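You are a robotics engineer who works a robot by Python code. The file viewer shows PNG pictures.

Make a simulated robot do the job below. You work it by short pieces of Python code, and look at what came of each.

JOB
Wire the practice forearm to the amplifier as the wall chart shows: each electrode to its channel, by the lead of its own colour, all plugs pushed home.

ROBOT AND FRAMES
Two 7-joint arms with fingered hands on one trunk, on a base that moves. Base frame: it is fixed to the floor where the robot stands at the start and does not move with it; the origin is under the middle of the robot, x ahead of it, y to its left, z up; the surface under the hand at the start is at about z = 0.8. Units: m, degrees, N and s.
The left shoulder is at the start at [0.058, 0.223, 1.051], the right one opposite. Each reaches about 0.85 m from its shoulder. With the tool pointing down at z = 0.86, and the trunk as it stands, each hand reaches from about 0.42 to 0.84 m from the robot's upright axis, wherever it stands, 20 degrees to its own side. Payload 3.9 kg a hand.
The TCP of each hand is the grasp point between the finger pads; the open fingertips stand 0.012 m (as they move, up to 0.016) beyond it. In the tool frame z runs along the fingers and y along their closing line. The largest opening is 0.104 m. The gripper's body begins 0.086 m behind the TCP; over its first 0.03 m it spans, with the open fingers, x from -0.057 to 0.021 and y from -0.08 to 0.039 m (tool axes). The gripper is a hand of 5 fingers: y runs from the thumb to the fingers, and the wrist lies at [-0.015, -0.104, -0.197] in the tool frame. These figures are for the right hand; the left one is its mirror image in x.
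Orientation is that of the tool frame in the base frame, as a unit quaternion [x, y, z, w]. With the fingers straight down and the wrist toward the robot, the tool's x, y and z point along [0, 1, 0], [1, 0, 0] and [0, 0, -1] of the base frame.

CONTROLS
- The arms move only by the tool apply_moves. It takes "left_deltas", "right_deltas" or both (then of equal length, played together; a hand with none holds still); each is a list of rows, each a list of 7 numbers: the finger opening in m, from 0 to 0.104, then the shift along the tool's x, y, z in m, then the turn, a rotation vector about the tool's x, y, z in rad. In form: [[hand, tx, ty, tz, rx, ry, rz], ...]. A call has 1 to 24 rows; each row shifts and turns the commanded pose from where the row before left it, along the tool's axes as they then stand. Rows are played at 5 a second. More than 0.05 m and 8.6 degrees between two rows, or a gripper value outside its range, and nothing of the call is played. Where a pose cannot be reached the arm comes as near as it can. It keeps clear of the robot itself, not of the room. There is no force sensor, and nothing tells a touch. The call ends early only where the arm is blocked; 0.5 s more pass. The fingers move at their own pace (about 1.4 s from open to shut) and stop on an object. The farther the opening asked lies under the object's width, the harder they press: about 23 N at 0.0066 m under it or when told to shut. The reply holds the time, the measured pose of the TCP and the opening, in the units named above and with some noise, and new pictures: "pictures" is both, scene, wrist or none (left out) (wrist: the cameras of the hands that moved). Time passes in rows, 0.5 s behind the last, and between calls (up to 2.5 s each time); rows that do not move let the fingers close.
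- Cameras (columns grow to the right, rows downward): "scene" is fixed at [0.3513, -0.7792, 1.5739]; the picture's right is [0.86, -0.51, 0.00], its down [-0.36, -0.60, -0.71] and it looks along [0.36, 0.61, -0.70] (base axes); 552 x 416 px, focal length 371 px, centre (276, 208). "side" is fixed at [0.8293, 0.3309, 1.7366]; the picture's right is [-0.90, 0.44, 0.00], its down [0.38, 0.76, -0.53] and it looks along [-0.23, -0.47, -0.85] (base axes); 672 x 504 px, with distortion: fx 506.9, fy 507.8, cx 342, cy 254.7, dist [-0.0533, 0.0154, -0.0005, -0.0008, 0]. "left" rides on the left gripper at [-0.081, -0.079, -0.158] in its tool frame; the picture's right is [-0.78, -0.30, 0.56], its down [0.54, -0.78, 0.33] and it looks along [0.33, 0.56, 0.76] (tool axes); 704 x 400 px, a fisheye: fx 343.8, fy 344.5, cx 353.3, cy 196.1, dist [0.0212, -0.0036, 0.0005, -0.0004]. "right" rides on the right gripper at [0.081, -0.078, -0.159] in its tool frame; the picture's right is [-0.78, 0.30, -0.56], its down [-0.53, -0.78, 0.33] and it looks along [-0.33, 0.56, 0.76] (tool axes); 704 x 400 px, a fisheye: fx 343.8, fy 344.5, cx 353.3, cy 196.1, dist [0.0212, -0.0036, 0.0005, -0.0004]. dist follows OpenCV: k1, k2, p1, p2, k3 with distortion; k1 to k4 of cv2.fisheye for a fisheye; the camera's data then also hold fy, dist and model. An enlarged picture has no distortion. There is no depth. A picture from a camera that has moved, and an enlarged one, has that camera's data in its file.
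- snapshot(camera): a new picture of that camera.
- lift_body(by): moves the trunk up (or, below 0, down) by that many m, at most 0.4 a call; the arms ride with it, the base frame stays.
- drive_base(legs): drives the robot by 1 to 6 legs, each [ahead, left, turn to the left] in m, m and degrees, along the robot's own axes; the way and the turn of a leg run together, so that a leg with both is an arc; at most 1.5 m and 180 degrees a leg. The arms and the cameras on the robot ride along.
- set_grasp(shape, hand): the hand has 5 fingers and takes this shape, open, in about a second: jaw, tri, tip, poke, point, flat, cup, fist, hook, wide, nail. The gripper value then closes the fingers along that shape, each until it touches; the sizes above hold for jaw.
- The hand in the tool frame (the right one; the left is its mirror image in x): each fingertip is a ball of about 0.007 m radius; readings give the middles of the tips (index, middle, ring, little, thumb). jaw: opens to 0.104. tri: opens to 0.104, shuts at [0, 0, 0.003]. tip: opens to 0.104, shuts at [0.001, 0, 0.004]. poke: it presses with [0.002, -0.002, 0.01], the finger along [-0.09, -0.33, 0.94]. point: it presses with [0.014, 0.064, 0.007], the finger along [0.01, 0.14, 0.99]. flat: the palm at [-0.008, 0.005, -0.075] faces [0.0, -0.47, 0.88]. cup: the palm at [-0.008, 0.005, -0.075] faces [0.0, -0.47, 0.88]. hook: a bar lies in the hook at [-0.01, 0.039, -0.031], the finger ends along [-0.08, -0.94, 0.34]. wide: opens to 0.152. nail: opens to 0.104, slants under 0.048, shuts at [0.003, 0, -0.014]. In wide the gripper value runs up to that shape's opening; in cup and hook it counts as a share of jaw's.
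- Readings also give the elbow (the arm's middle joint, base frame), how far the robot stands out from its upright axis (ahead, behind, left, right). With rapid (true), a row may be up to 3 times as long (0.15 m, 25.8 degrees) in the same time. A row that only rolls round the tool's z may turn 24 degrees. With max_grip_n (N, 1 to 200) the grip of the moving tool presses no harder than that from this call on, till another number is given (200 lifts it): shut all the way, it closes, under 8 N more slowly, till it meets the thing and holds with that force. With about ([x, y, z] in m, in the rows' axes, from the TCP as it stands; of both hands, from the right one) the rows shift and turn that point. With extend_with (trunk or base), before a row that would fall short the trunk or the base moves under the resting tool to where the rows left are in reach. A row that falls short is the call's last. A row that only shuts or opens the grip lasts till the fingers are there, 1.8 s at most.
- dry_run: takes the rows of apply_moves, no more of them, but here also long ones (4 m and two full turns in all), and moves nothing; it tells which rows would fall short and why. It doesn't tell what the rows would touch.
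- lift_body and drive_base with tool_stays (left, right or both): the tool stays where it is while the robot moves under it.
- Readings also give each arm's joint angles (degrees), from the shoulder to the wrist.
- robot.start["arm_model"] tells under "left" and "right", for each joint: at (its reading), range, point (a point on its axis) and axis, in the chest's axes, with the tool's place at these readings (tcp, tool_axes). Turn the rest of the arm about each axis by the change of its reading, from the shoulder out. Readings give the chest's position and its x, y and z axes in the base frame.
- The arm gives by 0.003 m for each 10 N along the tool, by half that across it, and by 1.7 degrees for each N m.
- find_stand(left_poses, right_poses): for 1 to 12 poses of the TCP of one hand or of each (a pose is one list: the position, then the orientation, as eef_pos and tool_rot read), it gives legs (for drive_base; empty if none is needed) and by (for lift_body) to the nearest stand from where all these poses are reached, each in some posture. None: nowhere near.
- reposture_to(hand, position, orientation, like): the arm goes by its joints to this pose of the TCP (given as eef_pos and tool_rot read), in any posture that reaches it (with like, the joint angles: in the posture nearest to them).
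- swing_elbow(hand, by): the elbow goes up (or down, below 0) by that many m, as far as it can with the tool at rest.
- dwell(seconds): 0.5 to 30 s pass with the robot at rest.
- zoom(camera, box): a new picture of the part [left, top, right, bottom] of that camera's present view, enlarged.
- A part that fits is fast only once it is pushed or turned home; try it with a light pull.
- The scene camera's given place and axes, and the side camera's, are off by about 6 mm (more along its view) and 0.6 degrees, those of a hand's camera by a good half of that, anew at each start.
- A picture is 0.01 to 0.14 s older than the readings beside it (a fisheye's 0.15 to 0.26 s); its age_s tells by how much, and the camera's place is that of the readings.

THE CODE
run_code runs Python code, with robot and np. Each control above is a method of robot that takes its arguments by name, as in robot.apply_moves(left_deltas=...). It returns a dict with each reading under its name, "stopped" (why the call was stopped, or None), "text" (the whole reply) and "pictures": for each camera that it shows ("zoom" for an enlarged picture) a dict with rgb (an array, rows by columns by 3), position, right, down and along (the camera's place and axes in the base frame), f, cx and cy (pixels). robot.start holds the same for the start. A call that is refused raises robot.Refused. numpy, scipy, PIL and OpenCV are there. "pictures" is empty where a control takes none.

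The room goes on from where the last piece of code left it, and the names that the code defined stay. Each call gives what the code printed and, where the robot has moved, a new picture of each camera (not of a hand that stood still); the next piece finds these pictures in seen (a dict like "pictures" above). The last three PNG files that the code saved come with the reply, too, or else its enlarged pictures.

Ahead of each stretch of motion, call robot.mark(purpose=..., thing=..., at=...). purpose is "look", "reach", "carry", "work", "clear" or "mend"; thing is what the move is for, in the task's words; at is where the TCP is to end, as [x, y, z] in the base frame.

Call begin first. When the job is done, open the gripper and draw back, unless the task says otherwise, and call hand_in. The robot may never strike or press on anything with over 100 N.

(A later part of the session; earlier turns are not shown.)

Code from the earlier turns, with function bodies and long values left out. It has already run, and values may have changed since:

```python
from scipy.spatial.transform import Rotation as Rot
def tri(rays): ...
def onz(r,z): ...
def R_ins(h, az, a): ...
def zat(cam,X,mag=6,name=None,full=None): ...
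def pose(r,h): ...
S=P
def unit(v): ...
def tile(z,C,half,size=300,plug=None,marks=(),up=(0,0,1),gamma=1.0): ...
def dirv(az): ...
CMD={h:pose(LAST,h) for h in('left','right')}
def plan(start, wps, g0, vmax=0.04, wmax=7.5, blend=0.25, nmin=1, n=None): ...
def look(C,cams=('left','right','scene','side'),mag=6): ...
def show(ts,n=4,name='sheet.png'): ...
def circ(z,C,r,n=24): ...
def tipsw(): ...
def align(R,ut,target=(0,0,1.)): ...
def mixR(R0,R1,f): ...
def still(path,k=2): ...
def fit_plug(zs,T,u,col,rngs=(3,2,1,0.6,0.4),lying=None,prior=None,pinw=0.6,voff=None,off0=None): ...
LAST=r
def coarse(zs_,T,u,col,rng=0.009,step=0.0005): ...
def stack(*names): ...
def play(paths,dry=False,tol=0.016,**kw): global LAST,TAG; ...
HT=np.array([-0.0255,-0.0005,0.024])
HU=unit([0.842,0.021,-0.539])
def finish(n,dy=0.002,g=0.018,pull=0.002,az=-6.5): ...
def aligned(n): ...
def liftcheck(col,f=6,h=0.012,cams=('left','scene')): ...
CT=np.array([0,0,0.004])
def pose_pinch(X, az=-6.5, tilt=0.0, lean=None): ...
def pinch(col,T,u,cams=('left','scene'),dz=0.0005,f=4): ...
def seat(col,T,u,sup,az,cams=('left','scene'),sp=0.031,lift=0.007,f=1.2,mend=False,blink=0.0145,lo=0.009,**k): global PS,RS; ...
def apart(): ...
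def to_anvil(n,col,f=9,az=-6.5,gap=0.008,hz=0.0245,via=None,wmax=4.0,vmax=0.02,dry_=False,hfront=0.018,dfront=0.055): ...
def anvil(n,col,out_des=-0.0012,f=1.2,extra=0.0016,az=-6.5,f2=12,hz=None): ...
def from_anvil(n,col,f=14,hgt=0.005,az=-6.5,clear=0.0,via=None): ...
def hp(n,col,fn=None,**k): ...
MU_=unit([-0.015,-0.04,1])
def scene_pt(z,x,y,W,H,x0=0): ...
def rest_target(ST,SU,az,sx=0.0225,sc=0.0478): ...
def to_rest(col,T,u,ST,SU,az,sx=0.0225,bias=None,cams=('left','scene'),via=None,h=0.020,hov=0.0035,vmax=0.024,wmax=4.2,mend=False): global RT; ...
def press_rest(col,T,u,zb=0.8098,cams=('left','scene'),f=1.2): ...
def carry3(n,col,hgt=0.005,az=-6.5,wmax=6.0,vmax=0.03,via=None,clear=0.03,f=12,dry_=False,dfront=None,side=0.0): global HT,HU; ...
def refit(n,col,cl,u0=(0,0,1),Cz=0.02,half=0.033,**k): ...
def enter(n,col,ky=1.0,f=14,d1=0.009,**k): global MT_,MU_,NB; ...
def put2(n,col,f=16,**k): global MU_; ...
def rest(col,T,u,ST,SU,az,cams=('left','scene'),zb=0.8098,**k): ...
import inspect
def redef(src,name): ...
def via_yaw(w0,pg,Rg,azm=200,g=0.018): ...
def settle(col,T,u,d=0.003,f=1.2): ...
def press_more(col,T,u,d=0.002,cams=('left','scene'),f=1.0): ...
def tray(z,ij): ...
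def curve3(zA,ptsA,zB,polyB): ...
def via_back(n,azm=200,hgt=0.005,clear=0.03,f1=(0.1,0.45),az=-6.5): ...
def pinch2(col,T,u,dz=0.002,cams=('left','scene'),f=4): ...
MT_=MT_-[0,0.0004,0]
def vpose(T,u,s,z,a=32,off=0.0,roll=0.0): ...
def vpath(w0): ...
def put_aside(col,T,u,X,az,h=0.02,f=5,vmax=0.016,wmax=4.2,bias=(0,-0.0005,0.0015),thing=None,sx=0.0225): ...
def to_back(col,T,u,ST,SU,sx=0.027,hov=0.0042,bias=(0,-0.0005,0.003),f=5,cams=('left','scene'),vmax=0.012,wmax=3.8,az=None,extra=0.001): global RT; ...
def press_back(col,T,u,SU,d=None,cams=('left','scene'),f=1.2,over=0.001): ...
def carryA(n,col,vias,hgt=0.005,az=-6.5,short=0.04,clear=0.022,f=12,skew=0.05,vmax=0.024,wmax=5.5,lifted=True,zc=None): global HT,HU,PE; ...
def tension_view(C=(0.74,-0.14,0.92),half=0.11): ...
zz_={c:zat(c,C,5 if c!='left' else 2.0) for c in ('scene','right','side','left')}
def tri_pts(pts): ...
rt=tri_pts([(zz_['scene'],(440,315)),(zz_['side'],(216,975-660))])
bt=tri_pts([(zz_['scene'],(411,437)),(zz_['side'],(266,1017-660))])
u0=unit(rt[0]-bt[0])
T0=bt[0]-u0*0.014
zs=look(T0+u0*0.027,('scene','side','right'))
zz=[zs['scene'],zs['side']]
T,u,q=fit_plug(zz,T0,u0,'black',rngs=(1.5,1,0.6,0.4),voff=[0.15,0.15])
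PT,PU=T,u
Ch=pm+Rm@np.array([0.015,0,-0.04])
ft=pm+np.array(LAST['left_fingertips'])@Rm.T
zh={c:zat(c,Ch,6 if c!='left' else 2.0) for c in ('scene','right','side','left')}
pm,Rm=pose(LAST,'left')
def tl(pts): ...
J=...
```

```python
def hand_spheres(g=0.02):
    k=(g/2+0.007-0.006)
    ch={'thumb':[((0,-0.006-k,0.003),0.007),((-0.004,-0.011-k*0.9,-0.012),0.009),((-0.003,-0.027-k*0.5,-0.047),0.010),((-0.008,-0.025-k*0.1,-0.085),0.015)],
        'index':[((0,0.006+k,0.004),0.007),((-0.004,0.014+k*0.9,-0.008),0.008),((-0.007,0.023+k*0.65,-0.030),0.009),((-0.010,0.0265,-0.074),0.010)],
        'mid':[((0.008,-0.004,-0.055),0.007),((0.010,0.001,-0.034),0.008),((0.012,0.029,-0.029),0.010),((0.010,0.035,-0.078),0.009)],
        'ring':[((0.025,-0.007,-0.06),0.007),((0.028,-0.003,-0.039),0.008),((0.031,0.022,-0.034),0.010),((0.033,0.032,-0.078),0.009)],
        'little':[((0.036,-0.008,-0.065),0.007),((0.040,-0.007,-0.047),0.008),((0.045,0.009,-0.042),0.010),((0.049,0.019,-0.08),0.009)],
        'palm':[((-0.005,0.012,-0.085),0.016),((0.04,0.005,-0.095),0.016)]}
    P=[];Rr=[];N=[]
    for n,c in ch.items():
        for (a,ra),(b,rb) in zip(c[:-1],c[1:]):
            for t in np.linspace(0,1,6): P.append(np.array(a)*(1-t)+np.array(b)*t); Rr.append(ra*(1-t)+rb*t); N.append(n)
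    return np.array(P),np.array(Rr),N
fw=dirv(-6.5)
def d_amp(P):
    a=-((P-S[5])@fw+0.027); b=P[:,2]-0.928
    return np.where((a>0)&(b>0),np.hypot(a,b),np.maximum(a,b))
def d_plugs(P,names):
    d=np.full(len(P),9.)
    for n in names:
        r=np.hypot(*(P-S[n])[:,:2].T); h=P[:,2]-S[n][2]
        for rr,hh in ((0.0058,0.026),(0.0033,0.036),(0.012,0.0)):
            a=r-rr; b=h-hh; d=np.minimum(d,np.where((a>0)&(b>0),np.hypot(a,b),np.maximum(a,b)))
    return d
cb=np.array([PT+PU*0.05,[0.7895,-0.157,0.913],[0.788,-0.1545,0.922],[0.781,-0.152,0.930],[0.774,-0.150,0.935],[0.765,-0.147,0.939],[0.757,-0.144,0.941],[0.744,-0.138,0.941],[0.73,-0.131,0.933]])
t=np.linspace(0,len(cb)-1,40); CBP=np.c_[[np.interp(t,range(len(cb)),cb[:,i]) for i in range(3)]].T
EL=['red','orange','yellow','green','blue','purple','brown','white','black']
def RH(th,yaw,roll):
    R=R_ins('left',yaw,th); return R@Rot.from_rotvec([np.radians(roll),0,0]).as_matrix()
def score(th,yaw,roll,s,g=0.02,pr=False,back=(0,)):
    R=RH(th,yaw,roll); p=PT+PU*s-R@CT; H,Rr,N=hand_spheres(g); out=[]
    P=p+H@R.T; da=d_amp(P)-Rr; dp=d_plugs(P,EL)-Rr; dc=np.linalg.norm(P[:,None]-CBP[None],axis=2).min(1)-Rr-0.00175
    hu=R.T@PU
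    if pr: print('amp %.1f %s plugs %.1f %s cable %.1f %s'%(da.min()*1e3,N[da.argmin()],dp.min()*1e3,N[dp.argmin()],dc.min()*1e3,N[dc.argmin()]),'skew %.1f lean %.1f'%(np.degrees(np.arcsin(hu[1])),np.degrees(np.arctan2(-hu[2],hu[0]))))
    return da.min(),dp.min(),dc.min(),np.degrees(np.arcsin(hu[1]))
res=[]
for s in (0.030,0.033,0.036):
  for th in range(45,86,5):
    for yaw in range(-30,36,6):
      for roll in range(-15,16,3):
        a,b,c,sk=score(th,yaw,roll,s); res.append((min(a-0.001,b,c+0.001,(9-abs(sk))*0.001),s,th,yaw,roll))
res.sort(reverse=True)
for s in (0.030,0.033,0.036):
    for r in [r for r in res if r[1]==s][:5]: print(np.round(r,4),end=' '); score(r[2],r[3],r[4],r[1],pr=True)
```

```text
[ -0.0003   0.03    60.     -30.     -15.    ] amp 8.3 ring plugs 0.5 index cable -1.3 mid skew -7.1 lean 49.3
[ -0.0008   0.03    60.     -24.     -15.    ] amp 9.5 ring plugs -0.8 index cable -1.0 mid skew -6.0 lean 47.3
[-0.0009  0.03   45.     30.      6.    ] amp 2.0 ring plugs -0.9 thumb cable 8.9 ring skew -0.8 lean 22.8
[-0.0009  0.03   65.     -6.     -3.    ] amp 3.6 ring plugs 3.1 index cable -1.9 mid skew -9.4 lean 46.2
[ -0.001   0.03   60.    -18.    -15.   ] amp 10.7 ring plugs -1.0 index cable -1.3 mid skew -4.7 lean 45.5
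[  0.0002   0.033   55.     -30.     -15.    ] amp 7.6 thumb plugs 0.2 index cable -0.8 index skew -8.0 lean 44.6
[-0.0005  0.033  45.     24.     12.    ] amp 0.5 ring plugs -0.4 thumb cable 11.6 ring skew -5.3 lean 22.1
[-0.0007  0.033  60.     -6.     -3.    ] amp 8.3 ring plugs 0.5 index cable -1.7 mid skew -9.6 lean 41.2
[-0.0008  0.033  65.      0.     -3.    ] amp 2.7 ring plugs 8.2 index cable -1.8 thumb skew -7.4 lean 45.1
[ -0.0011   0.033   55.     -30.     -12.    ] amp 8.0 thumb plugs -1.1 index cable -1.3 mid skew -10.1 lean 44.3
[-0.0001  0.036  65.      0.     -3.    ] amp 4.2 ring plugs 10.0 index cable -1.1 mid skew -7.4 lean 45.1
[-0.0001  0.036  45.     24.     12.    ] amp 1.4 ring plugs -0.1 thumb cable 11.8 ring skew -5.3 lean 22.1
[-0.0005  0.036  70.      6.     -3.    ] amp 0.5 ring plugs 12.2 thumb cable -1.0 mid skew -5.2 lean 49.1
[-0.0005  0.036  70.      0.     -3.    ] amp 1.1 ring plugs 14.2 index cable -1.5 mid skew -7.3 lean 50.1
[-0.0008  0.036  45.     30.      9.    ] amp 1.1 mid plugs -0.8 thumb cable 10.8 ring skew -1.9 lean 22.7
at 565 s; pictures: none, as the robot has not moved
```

```python
def score2(x,g=0.026,pr=False):
    th,yaw,roll,s,dx,dy=x; R=RH(th,yaw,roll); p=PT+PU*s*0.001-R@CT; H,Rr,N=hand_spheres(g); d=np.array([dx,dy,1.]); A=[];B=[];Cc=[];Pl=[]
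    body=PT+PU*np.linspace(0.014,0.04,6)[:,None]
    for h in (0,0.006,0.012,0.02,0.03,0.04,0.05):
        P=p+d*h+H@R.T; A.append((d_amp(P)-Rr).min()); B.append((d_plugs(P,EL)-Rr).min()); dc=np.linalg.norm(P[:,None]-CBP[None],axis=2).min(1)-Rr-0.00175; Cc.append(dc.min())
        Pl.append((np.linalg.norm(P[:,None]-body[None],axis=2).min(1)-Rr-0.0058).min())
        if pr: print(h,'amp %.1f plugs %.1f cable %.1f %s own plug %.1f'%(A[-1]*1e3,B[-1]*1e3,Cc[-1]*1e3,N[dc.argmin()],Pl[-1]*1e3))
    hu=R.T@PU; sk=np.degrees(np.arcsin(hu[1]))
    if pr: print('skew %.1f lean %.1f'%(sk,np.degrees(np.arctan2(-hu[2],hu[0]))))
    return min(min(A)*1e3-2,min(B)*1e3-2,min(Cc)*1e3+0.5,min(Pl)*1e3-1,(9-abs(sk))*0.7)
from scipy.optimize import differential_evolution as de
for bnds in ([(55,75),(-12,20),(-12,12),(32,36),(-0.6,0.3),(-0.3,0.5)],[(42,58),(10,40),(-12,15),(32,36),(-0.8,0.3),(-0.6,0.5)]):
    r=de(lambda x:-score2(x),bnds,seed=1,maxiter=25,popsize=10,tol=0.01,polish=False); print(r.x.round(2),-r.fun); score2(r.x,pr=True)
```

```text
[66.26  0.77 -1.52 35.98 -0.22  0.06] 0.565573181691736
0 amp 2.6 plugs 12.4 cable 0.1 thumb own plug 6.9
0.006 amp 8.5 plugs 13.7 cable 0.8 mid own plug 7.3
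0.012 amp 14.6 plugs 14.3 cable 2.8 mid own plug 9.4
0.02 amp 17.4 plugs 15.0 cable 3.2 thumb own plug 13.5
0.03 amp 19.6 plugs 15.9 cable 1.4 thumb own plug 20.9
0.04 amp 22.1 plugs 18.8 cable 0.6 thumb own plug 29.5
0.05 amp 26.9 plugs 24.1 cable 2.2 thumb own plug 38.7
skew -8.2 lean 46.1
[45.83 28.38 11.33 35.95 -0.47 -0.55] -1.8514980619911605
0 amp 0.2 plugs 0.1 cable 11.7 ring own plug 7.2
0.006 amp 2.8 plugs 1.9 cable 13.7 thumb own plug 8.1
0.012 amp 5.3 plugs 1.2 cable 14.9 thumb own plug 11.2
0.02 amp 9.7 plugs 1.1 cable 16.0 thumb own plug 17.7
0.03 amp 13.7 plugs 1.7 cable 13.6 thumb own plug 27.8
0.04 amp 17.7 plugs 6.7 cable 15.7 thumb own plug 38.8
0.05 amp 23.4 plugs 13.2 cable 22.0 thumb own plug 50.3
skew -3.6 lean 23.3
at 565 s; pictures: none, as the robot has not moved
```

```python
Rg=RH(65,0.5,-2); pg=PT+PU*0.035-Rg@CT; dA=np.array([-0.22,0.06,1.]); G=0.026; p0,R0=CMD['left']; b0=np.array([-0.0005,-0.001,0.002])
score2([65,0.5,-2,35,-0.22,0.06],pr=True)
path=plan(CMD['left'],[(pg+dA*0.085-b0,mixR(R0,Rg,0.9),G),(pg+dA*0.06-b0,Rg,G)],0.012,vmax=0.02,wmax=7.3,blend=0.5)+[(pg+dA*h-b0,Rg,G) for h in (0.048,0.038,0.03,0.03)]
R6=RH(45,-6.5,0)
r=play({'left':path+[(pg,Rg,G),(S[6]+[-0.02,0,0.06],R6,G),(S[6]+[-0.003,0,0.012],R6,G)]},dry=True)
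if r['text'].startswith('every row'):
    robot.mark(purpose='mend',thing='black plug that hangs behind the electrodes: take it again',at=list(map(float,pg)))
    play({'left':path}); print(tipsw(),LAST['left_fingertips'][0],LAST['left_fingertips'][4])
    zs=look(PT+PU*0.035,('left','scene','side','right'))
    show([tile(z,PT+PU*0.045,0.045,330,plug=(PT,PU),marks=[tipsw()],gamma=0.6) for z in zs.values()],4)
```

```text
0 amp 3.2 plugs 10.7 cable -0.9 thumb own plug 7.0
0.006 amp 8.9 plugs 12.8 cable 0.6 mid own plug 7.1
0.012 amp 14.8 plugs 13.3 cable 2.1 mid own plug 9.0
0.02 amp 17.8 plugs 14.0 cable 3.3 thumb own plug 13.3
0.03 amp 20.1 plugs 15.2 cable 1.5 thumb own plug 20.5
0.04 amp 22.4 plugs 17.8 cable 0.2 thumb own plug 29.0
0.05 amp 27.0 plugs 23.1 cable 1.8 thumb own plug 38.2
skew -8.0 lean 44.9
DRY 14 every row is in reach
left fingertips at the last pose, as now bent (base frame): [[0.826, -0.193, 0.938], [0.791, -0.181, 0.99], [0.798, -0.18, 1.007], [0.803, -0.18, 1.019], [0.828, -0.184, 0.942]]
left t 567.5 p [ 0.7751 -0.1599  0.9237] err mm [ 0.3 -1.5  2.1] deg [ 0.16 -0.29 -0.13] gap 0.0247 q [ 92  34 -98  66 116 -41 -70] elbow [0.47 0.13 1.15]
[[ 0.7764 -0.179   0.9206]
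 [ 0.7763 -0.1388  0.9198]] [-0.0002, 0.019, 0.0039] [-0.0005, -0.0212, 0.0034]
at 567 s; pictures: scene, left, side, sheet.png
```

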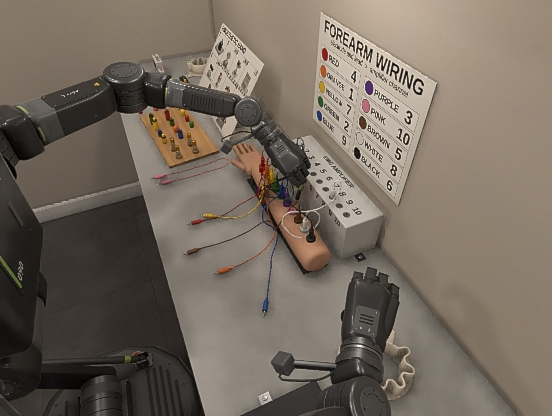

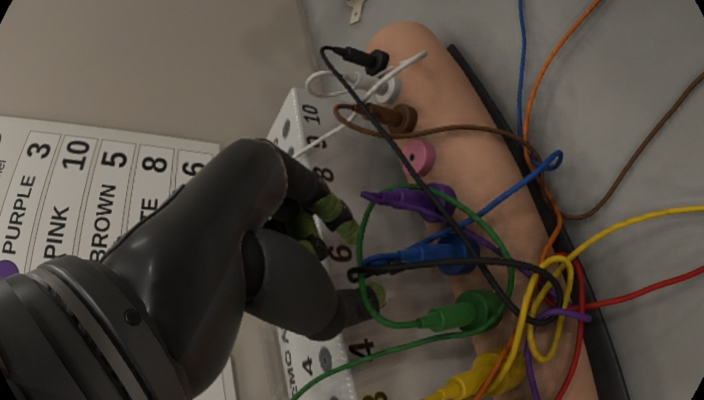

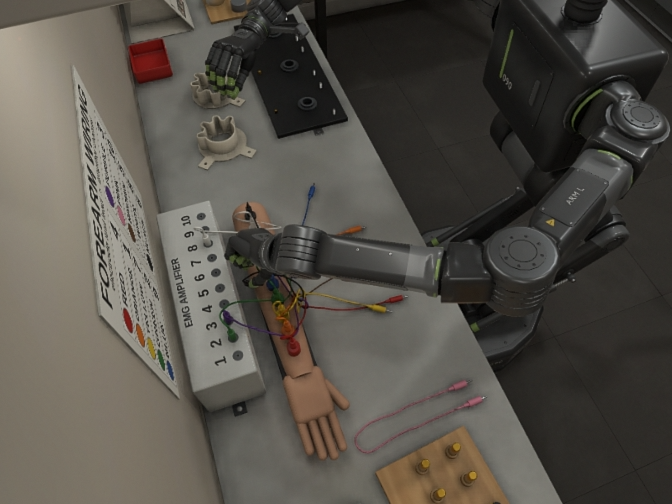

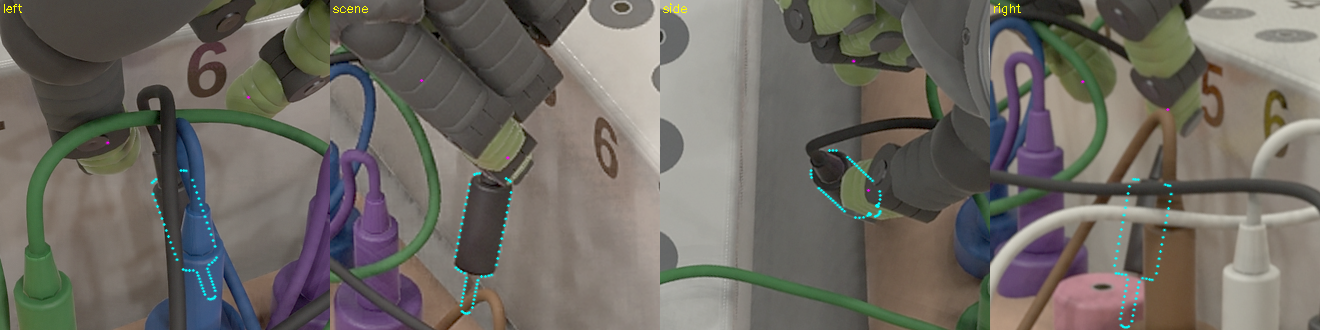

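```python
b0=np.array([0.0,-0.0013,0.002])
play({'left':[(pg+dA*h-b0,Rg,G) for h in (0.022,0.014,0.008,0.003,0.0,0.0)]}); tw=tipsw(); print(tw,LAST['left_fingertips'][0],LAST['left_fingertips'][4])
zs=look(PT+PU*0.035,('left','scene','side','right'))
T,u,q=fit_plug([zs['scene'],zs['side']],PT,PU,'black',rngs=(2,1.5,1,0.6,0.4),voff=[0.15,0.15]); print(T,u,q)
c=tw.mean(0); s=(c-T)@u; pm,Rm=pose(LAST,'left'); print('s %.1f'%(s*1000),'axis - tips in tool',(Rm.T@(T+u*s-c)*1000).round(1))
show([tile(z,PT+PU*0.035,0.04,330,plug=(T,u),marks=[tw],gamma=0.6) for z in zs.values()],4)
```

```text
left t 569.1 p [ 0.7808 -0.1628  0.8948] err mm [-0.1 -2.9  3.2] deg [ 0.41 -0.07 -0.2 ] gap 0.0259 q [ 89  32 -98  61 118 -39 -74] elbow [0.47 0.12 1.14]
[[ 0.7821 -0.1819  0.8916]
 [ 0.782  -0.1417  0.891 ]] [-0.0002, 0.019, 0.0039] [-0.0005, -0.0212, 0.0034]
[ 0.7725 -0.1677  0.8594] [0.3455 0.1621 0.9243] [[3, 8, 7, 3], [1, 8, 1, 1]]
s 33.7 axis - tips in tool [1.6 0.4 1.6]
at 569 s; pictures: scene, left, side, sheet.png
```

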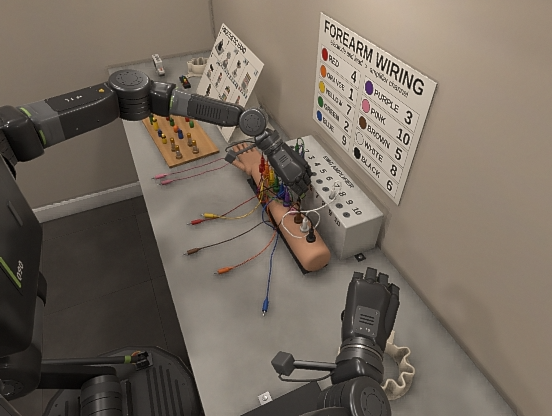

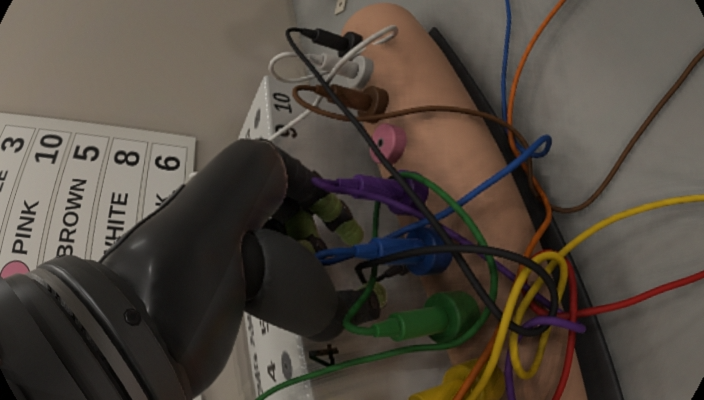

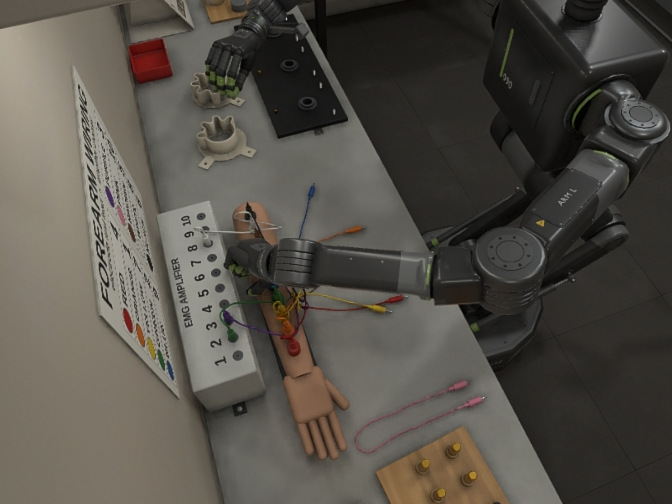

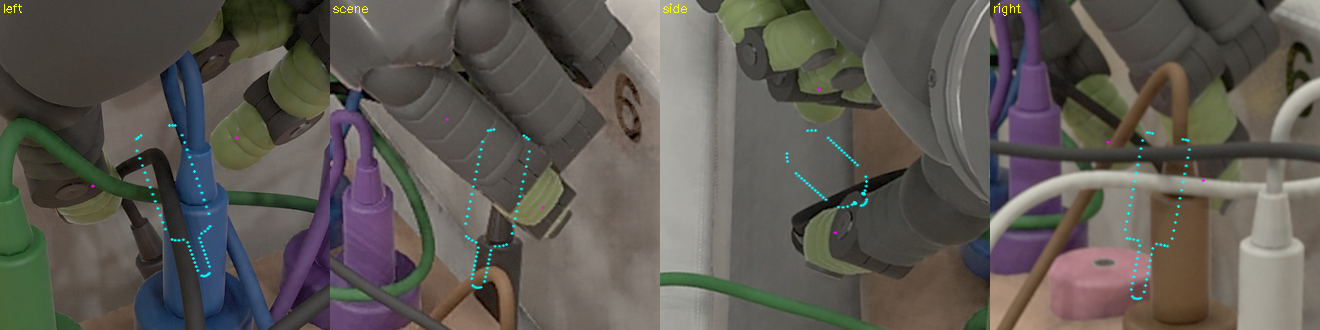

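```python
C=np.array([0.782,-0.155,0.88])
zz_={c:zat(c,C,6 if c!='left' else 3.2) for c in ('left','scene','side','right')}
show([tile(z,C,0.045,660,gamma=0.55,marks=[tipsw()]) for z in zz_.values()],2)
```

```text
at 569 s; pictures: sheet.png
```

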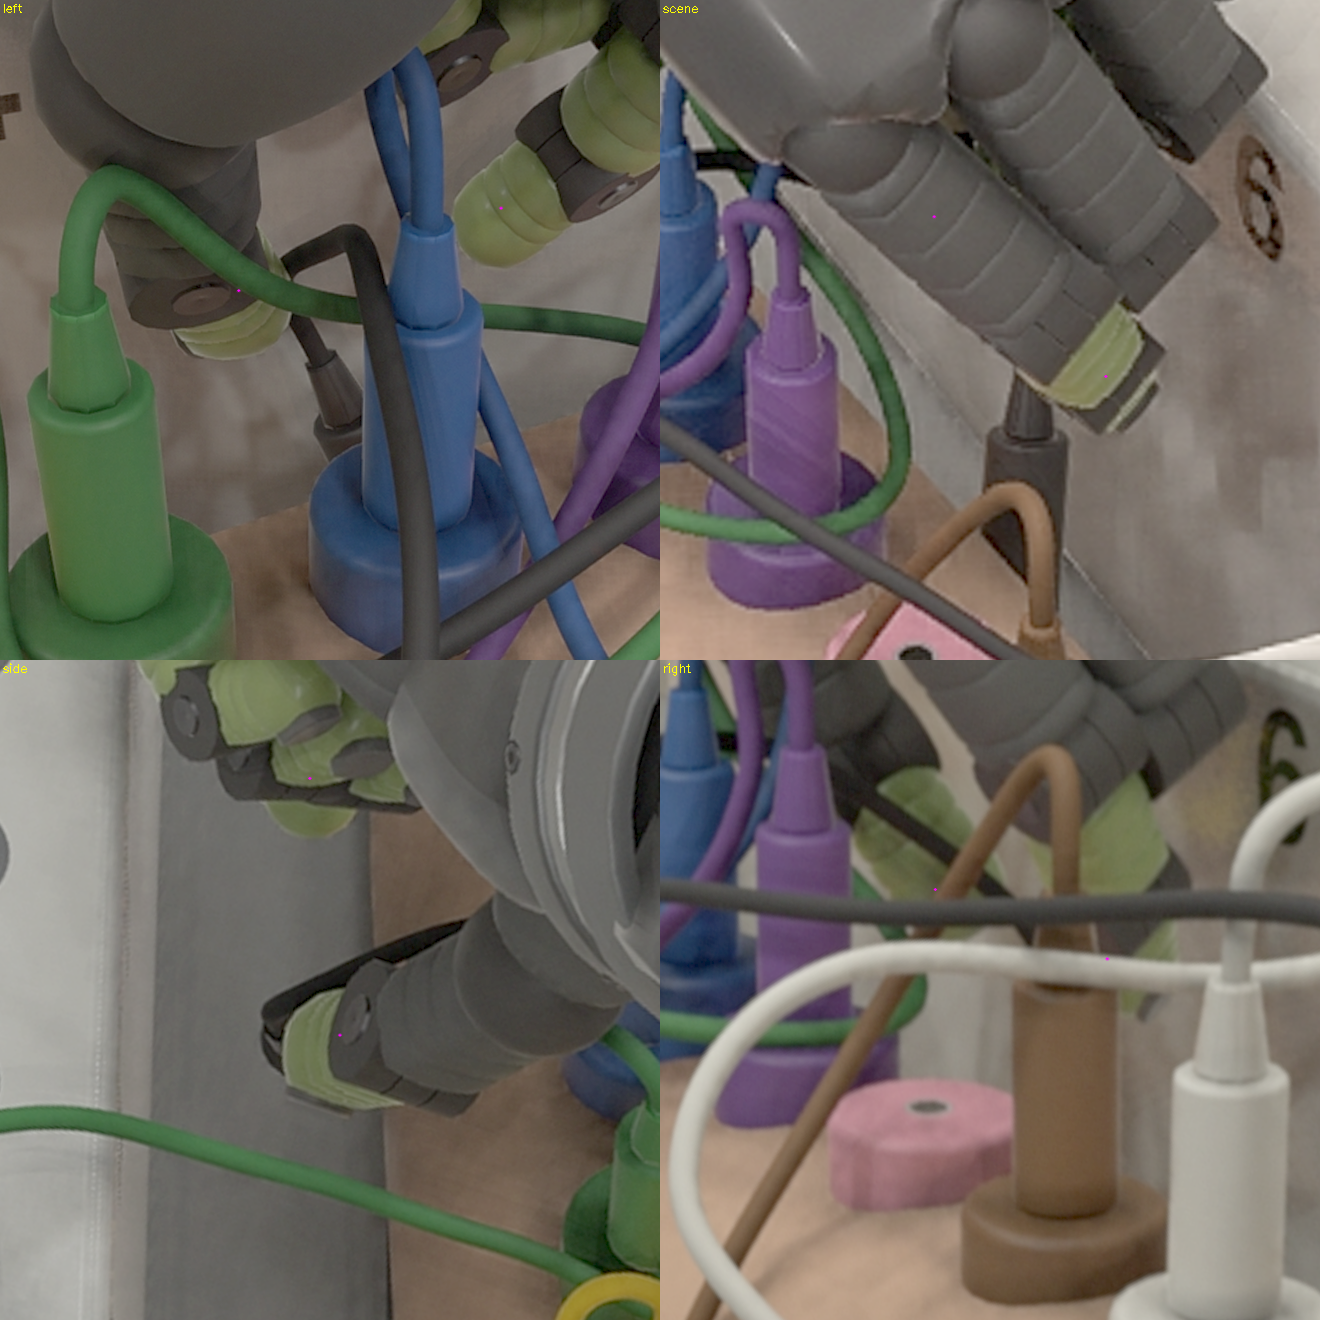

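```python
C=np.array([0.70,-0.09,0.865])
zk={c:zat(c,C,6 if c!='left' else 2.6) for c in ('left','scene','side','right')}
show([tile(z,C,0.055,660,gamma=0.6) for z in zk.values()],2)
```

```text
at 569 s; pictures: sheet.png
```

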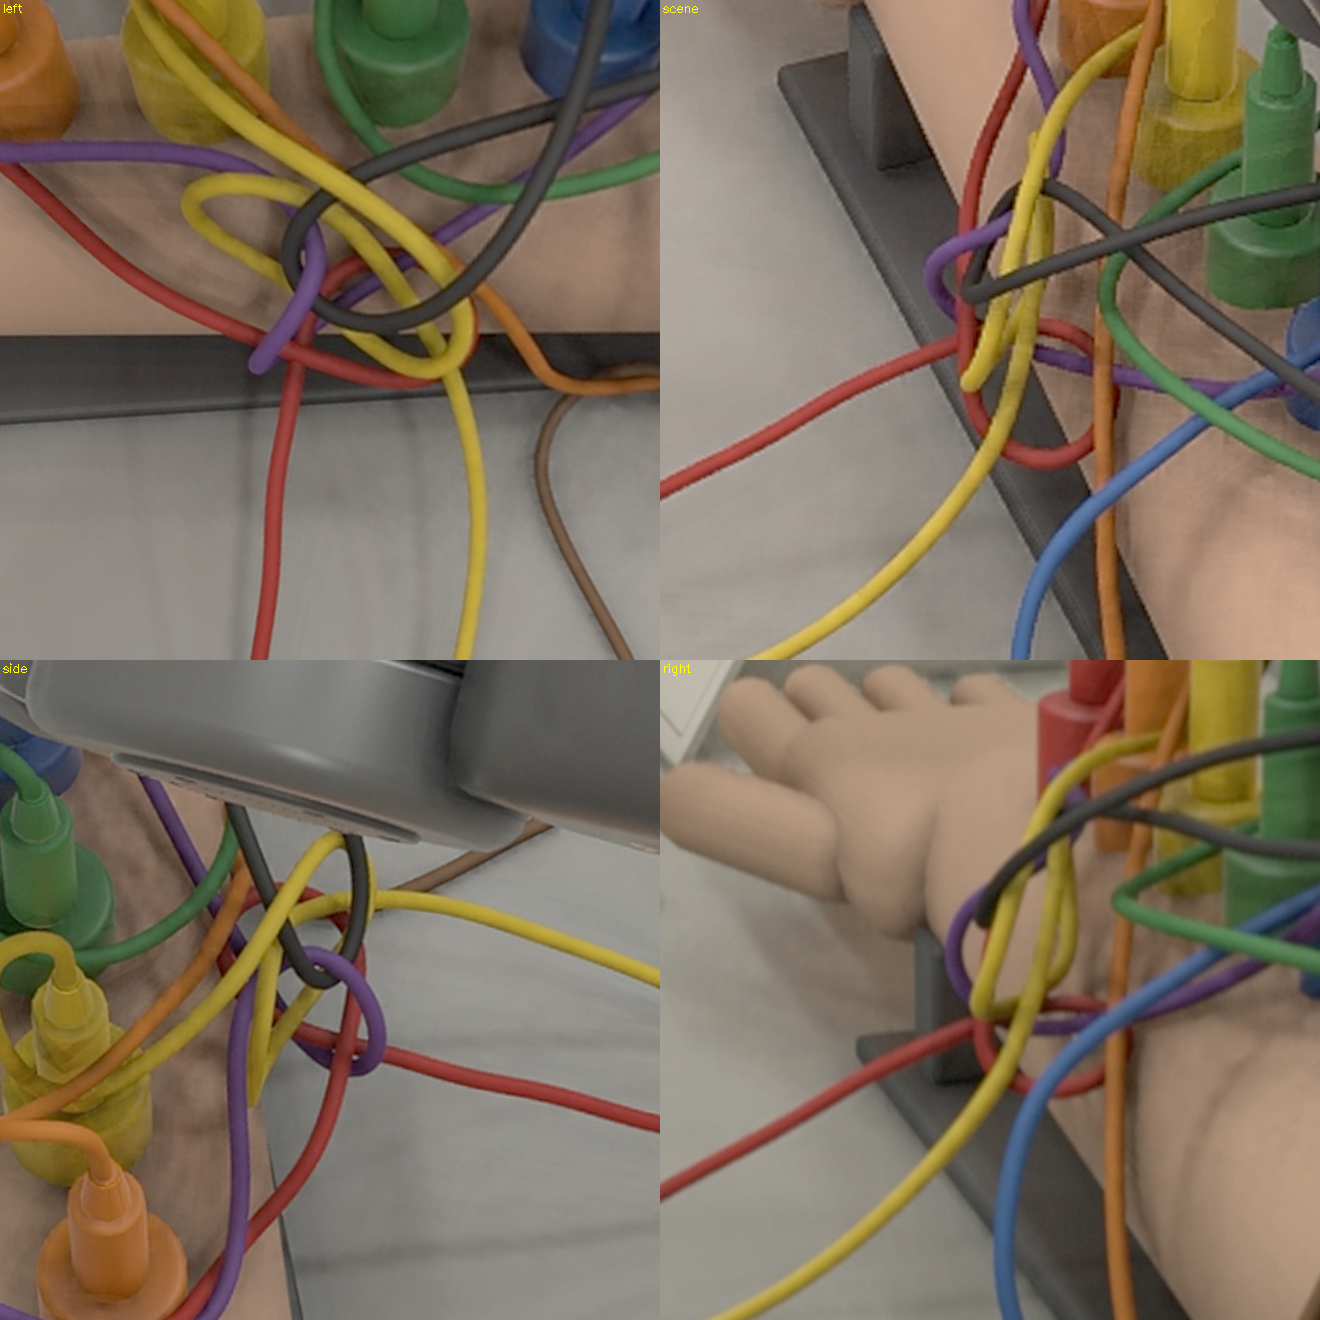

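```python
pts=curve3(zz_['side'],[(440,931-660),(400,945-660),(365,958-660),(330,975-660),(300,992-660),(275,1012-660)],zz_['right'],[(825-660,765-660),(850-660,786-660),(900-660,821-660),(950-660,857-660),(1000-660,900-660),(1040-660,940-660),(1060-660,985-660)])
print(tri_pts([(zz_['left'],(318,356)),(zz_['side'],(272,1045-660))]), tri_pts([(zz_['left'],(341,428)),(zz_['scene'],(1027-660,438))]))
pm,Rm=pose(LAST,'left')
for X in pts: print((Rm.T@(X-pm)*1000).round(1))
print(LAST['left_fingertips'])
```

```text
[ 0.768 -0.147  0.907] 0.1
[ 0.773 -0.148  0.903] 0.0
[ 0.778 -0.148  0.899] 0.0
[ 0.783 -0.149  0.895] 0.1
[ 0.787 -0.148  0.892] 0.1
[ 0.79  -0.148  0.888] 0.0
(array([ 0.79  , -0.1558,  0.8682]), [np.float64(0.0017914413252924071), np.float64(0.001791441325292419)]) (array([ 0.7855, -0.1583,  0.8593]), [np.float64(0.0008632596066961702), np.float64(0.0008632596066957965)])
[ -6.2 -15.4 -17.1]
[ -3.3 -14.8 -11.1]
[ -0.7 -14.2  -5.6]
[  1.8 -14.2  -0. ]
[  4.  -14.5   5. ]
[  5.7 -15.5   9.4]
[[-0.0002, 0.019, 0.0039], [0.0074, -0.0037, -0.0469], [0.0253, -0.0067, -0.0565], [0.0355, -0.008, -0.0619], [-0.0005, -0.0212, 0.0034]]
at 569 s; pictures: none, as the robot has not moved
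```

```python
p0,R0=CMD['left']; p1=p0+[0.0018,0.008,0.0016]
robot.mark(purpose='mend',thing='black lead just above its plug: pinch it',at=list(map(float,p1)))
play({'left':[((p0+p1)/2,R0,0.018),(p1,R0,0.010),(p1,R0,0.0)]},max_grip_n=16)
print(LAST['left_fingertips'][0],LAST['left_fingertips'][4],'apart %.1f'%(apart()*1000))
C=np.array([0.786,-0.153,0.885]); a=[tile(zat(c,C,6 if c!='left' else 3.2),C,0.035,330,gamma=0.55) for c in ('left','scene','side','right')]
play({'left':[(p1+[-0.0005,0,h],R0,0.0) for h in (0.004,0.011,0.02,0.028,0.028)]})
print(LAST['left_fingertips'][0],LAST['left_fingertips'][4],'apart %.1f'%(apart()*1000))
C=C+[0,0,0.012]; b=[tile(zat(c,C,6 if c!='left' else 3.2),C,0.045,330,gamma=0.55) for c in ('left','scene','side','right')]
show(a+b,4)
```

```text
left t 571.0 p [ 0.7829 -0.1534  0.8978] err mm [ 0.2 -1.5  4.6] deg [ 0.41 -0.07 -0.2 ] gap 0.0 q [ 89  33 -98  61 118 -40 -75] elbow [0.47 0.13 1.13]
[-0.0006, 0.0073, 0.0051] [-0.0005, -0.0073, 0.0043] apart 14.6
left t 573.0 p [ 0.7825 -0.154   0.9253] err mm [ 0.3 -2.1  4.1] deg [ 0.18 -0.29 -0.25] gap 0.0 q [ 91  34 -97  63 117 -42 -72] elbow [0.47 0.13 1.15]
[-0.0012, 0.0051, 0.0039] [0.0, -0.0062, 0.0037] apart 11.4
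at 573 s; pictures: scene, left, side, sheet.png
```

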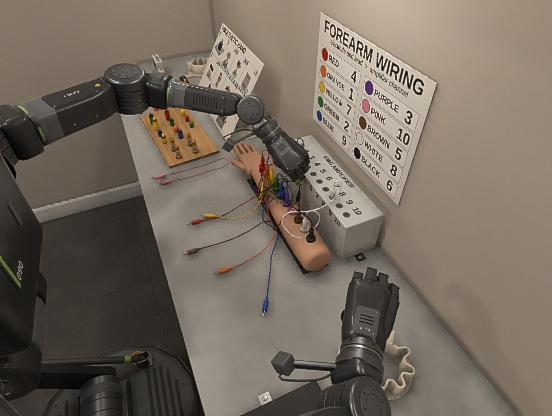

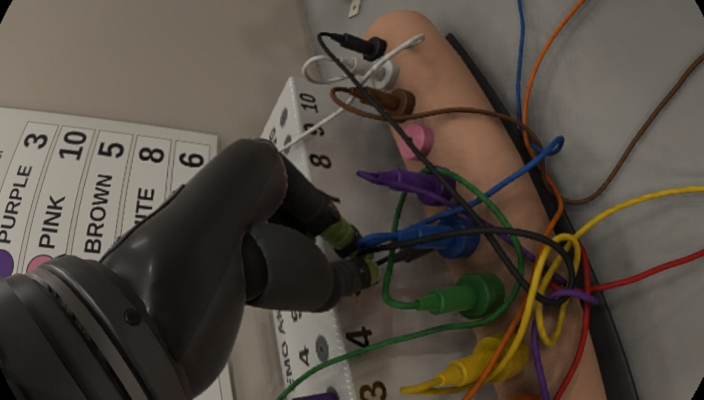

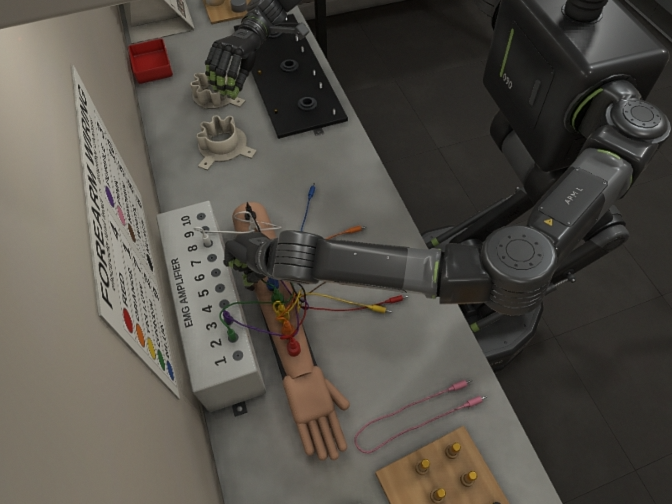

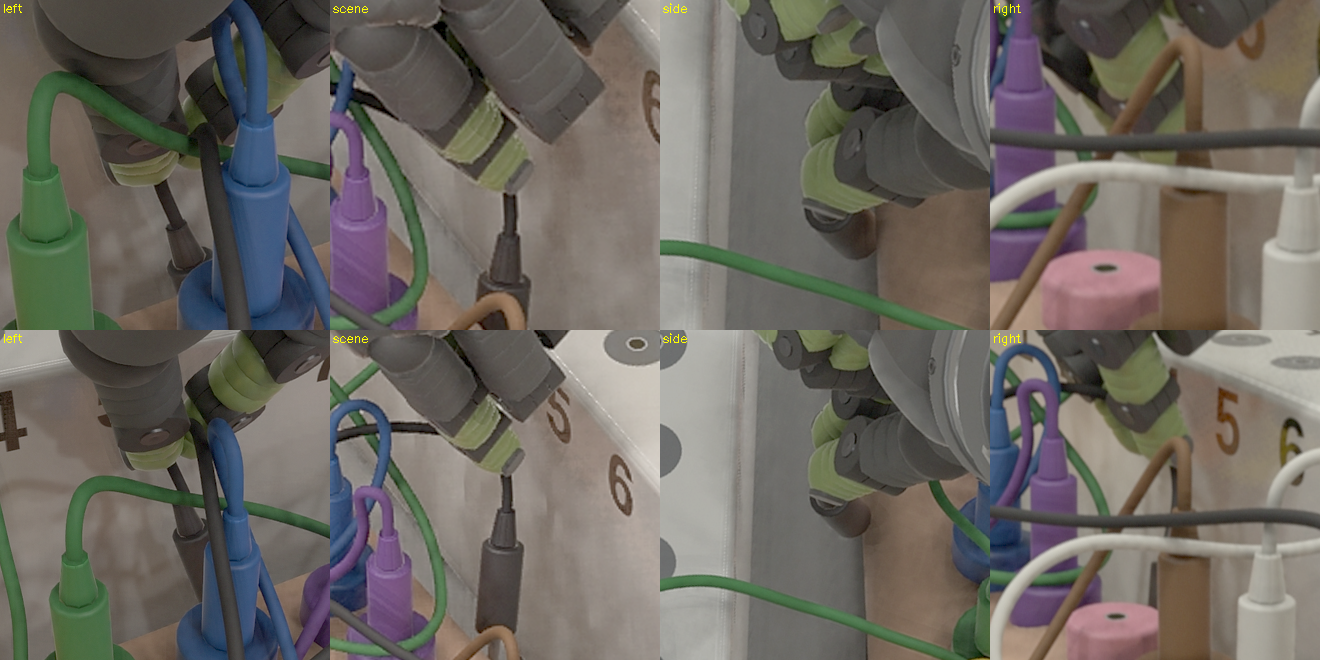

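```python
def hang_fit(T0,u0=(0,0,1),cams=('scene','left','right','side'),crs=0.005,half=0.045,name='sheet.png',marks=()):
    global zs,HT,HU,MT_,MU_
    u0=unit(u0); zs=look(T0+u0*0.025,cams); zz=list(zs.values())
    T=coarse(zz,T0,u0,'black',crs) if crs else T0
    T,u,q=fit_plug(zz,T,u0,'black',rngs=(3,2,1.5,1,0.6,0.4),voff=[{'left':1.0,'right':0.9,'scene':0.15,'side':0.15}[c] for c in zs])
    pm,Rm=pose(LAST,'left'); print(q,'voff',[round(float(np.linalg.norm(z['off'])*1000),1) for z in zz]); print('tip',T.round(4),'tilt',np.degrees(u[:2]).round(1),'tip - TCP',((T-pm)*1000).round(1))
    show([tile(z,T+u*0.035,half,330,plug=(T+z['off'],u),marks=marks,gamma=0.6) for z in zz],4,name); return T,u
p0,R0=CMD['left']; robot.mark(purpose='mend',thing='black plug: lift it out of the gap by its lead, to channel 6',at=[0.825,-0.185,1.01])
path=plan(CMD['left'],[(p0+[0.0,-0.006,0.035],R0),(p0+[0.002,-0.014,0.066],R0)],0.0,vmax=0.011)
play({'left':still(path,1)}); print(LAST['left_fingertips'][0],LAST['left_fingertips'][4],'apart %.1f'%(apart()*1000))
pm,Rm=pose(LAST,'left'); T,u=hang_fit(pm+[0.003,-0.003,-0.078],cams=('scene','left','right'),crs=0.009); tension_view((0.74,-0.13,0.91),0.1); stack('sheet.png','tmp.png')
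```

```text
left t 575.0 p [ 0.7833 -0.1686  0.9889] err mm [-0.9 -2.7  1.7] deg [ 0.18 -0.29 -0.25] gap 0.0 q [ 98  32 -97  62 117 -47 -68] elbow [0.47 0.12 1.18]
[-0.0012, 0.0051, 0.0039] [0.0, -0.0062, 0.0037] apart 11.4
[[23, 0, 3, 5], [13, 8, 1, 0], [21, 11, 8, 0]] voff [0.1, 0.7, 1.8]
tip [ 0.7837 -0.1648  0.9109] tilt [  1.2 -11.4] tip - TCP [  0.4   3.8 -78. ]
at 575 s; pictures: scene, left, side, sheet.png
```

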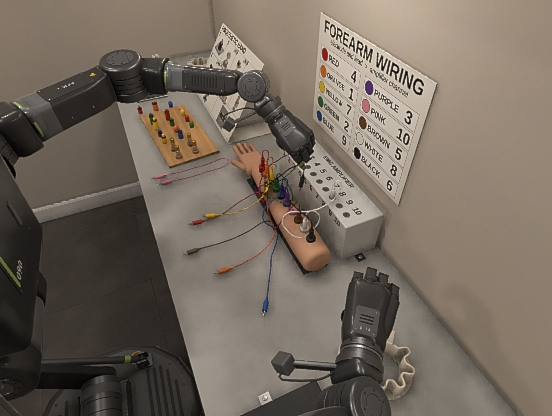

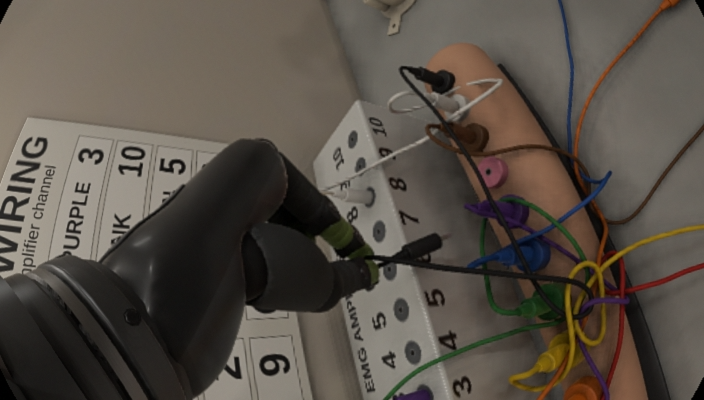

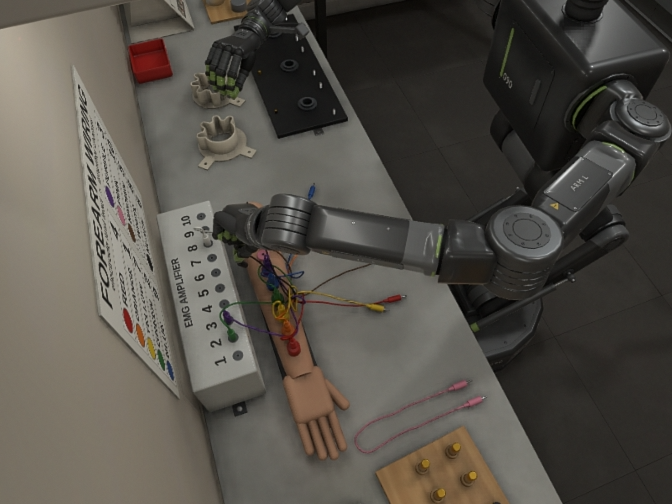

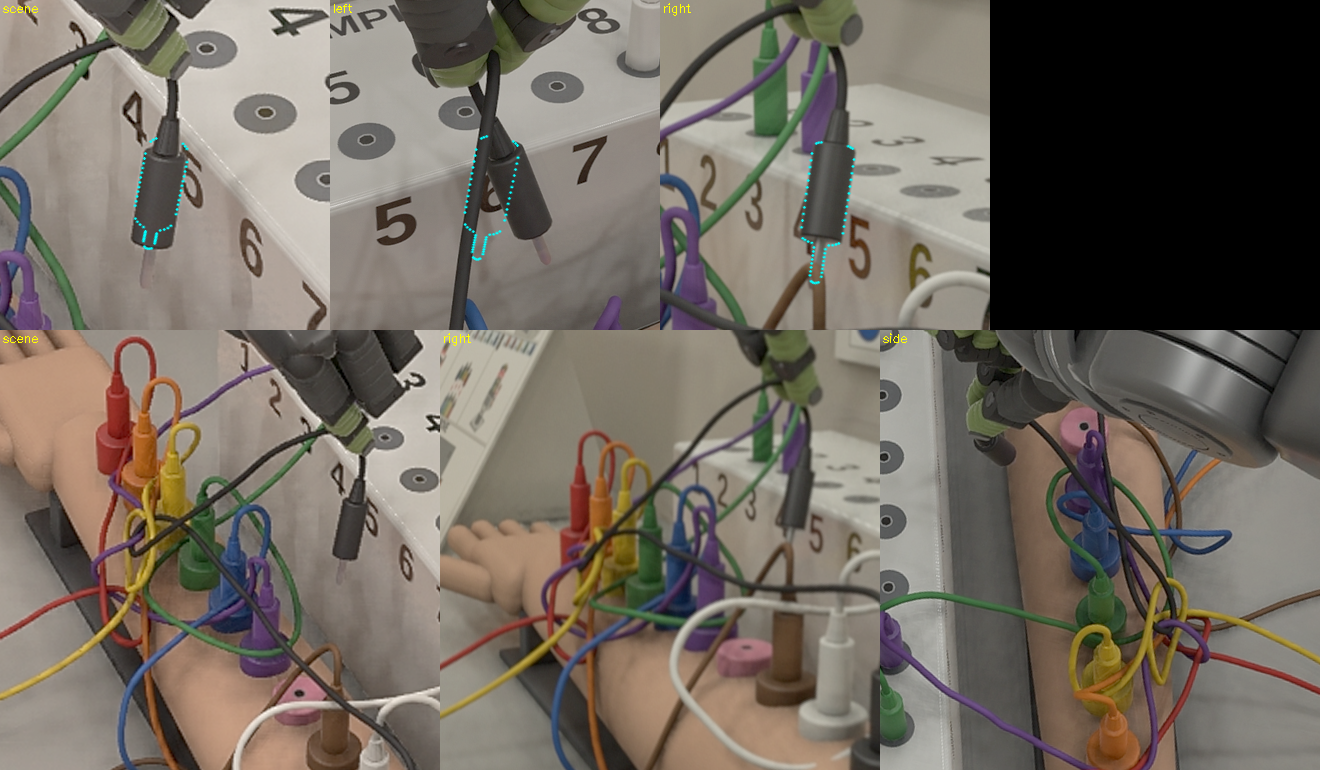

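```python
def hang_click(cl_tip,cl_top,**k):
    a,e=tri([tray(zs[c],ij) for c,ij in cl_tip.items()]); b,e2=tri([tray(zs[c],ij) for c,ij in cl_top.items()]); print(a.round(4),b.round(4),np.linalg.norm(b-a).round(4),np.round(e,4),np.round(e2,4))
    return hang_fit(a,unit(b-a),crs=0,**k)
src=inspect.getsource(hang_fit).replace("marks=()):","marks=(),rngs=(1.5,1,0.6,0.4)):").replace("rngs=(3,2,1.5,1,0.6,0.4)","rngs=rngs"); redef(src,'hang_fit')
T,u=hang_click({'left':(215,262),'scene':(146,288),'right':(155,280)},{'left':(168,120),'scene':(170,120),'right':(181,112)},cams=('scene','left','right','side'))
```

```text
[ 0.7718 -0.1815  0.9147] [ 0.7866 -0.1735  0.9599] 0.0482 [0.002  0.001  0.0028] [0.0011 0.0015 0.0018]
[[22, 12, 10, 5], [23, 16, 10, 5], [19, 11, 9, 0], [20, 7, 11, 1]] voff [0.1, 1.0, 2.3, 0.0]
tip [ 0.7707 -0.1813  0.9141] tilt [18.6 11.4] tip - TCP [-12.6 -12.7 -74.8]
at 575 s; pictures: sheet.png
```

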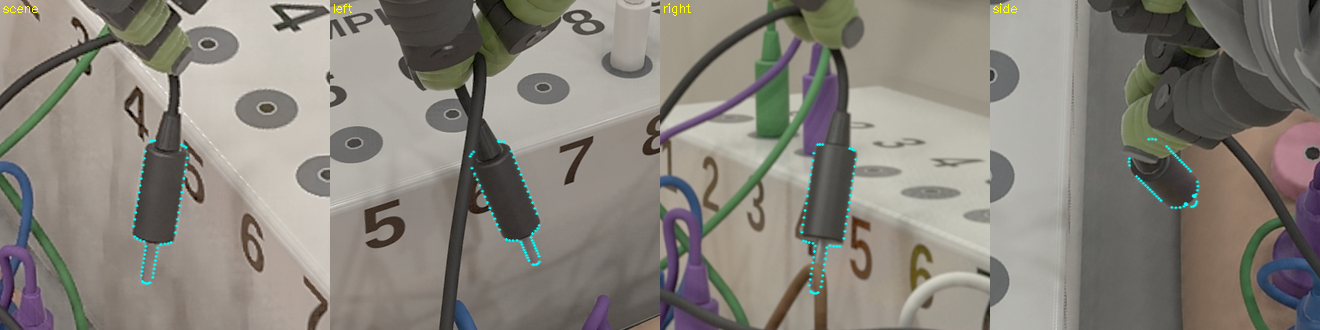

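```python
pm,Rm=pose(LAST,'left'); p0,R0=CMD['left']; bias=pm-p0; HT,HU=Rm.T@(T-pm),Rm.T@u
R1=align(R0,HU); print(np.degrees(Rot.from_matrix(R1@R0.T).as_rotvec()))
def tipwp(X,k): R=mixR(R0,R1,k); return (np.array(X)-R@HT-bias*0.7,R)
path=still(plan(CMD['left'],[tipwp((0.783,-0.184,0.943),0.6),tipwp((0.812,-0.186,0.943),1.0),tipwp(S[6]+[0,0,0.008],1.0)],0.0,vmax=0.009,wmax=3.5,blend=0.4),2)
r=play({'left':path},dry=True)
if r['text'].startswith('every row'):
    play({'left':path}); print(LAST['left_fingertips'][0],LAST['left_fingertips'][4],'apart %.1f'%(apart()*1000))
    pm,Rm=pose(LAST,'left'); T,u=hang_fit(pm+Rm@HT,Rm@HU,crs=0.006,rngs=(2,1.5,1,0.6,0.4),marks=[circ(None,S[6],0.003)] if False else [S[6]]); print('tip - hole',((T-S[6])*1000).round(1))
    tension_view((0.76,-0.14,0.93),0.1); stack('sheet.png','tmp.png')
```

```text
[ 11.9781 -19.3728   0.    ]
DRY 12 every row is in reach
left fingertips at the last pose, as now bent (base frame): [[0.818, -0.194, 1.009], [0.782, -0.197, 1.062], [0.789, -0.198, 1.078], [0.794, -0.199, 1.09], [0.819, -0.183, 1.013]]
left t 577.6 p [ 0.8172 -0.1895  1.0134] err mm [ 0.  -1.5  2.6] deg [ 0.48 -0.12 -0.1 ] gap 0.0 q [ 106   27 -109   68   95  -35  -54] elbow [0.47 0.09 1.22]
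[-0.0016, 0.0041, 0.0036] [-0.0001, -0.0059, 0.0044] apart 10.1
[[22, 10, 13, 0], [2, 0, 2, 0], [24, 16, 6, 5], [0, 0, 5, 0]] voff [0.1, 1.8, 2.7, 0.0]
tip [ 0.8243 -0.192   0.9343] tilt [ 3.3 -1.1] tip - TCP [  7.1  -2.5 -79.1]
tip - hole [-5.1 -5.2  6.1]
at 578 s; pictures: scene, left, side, sheet.png
```

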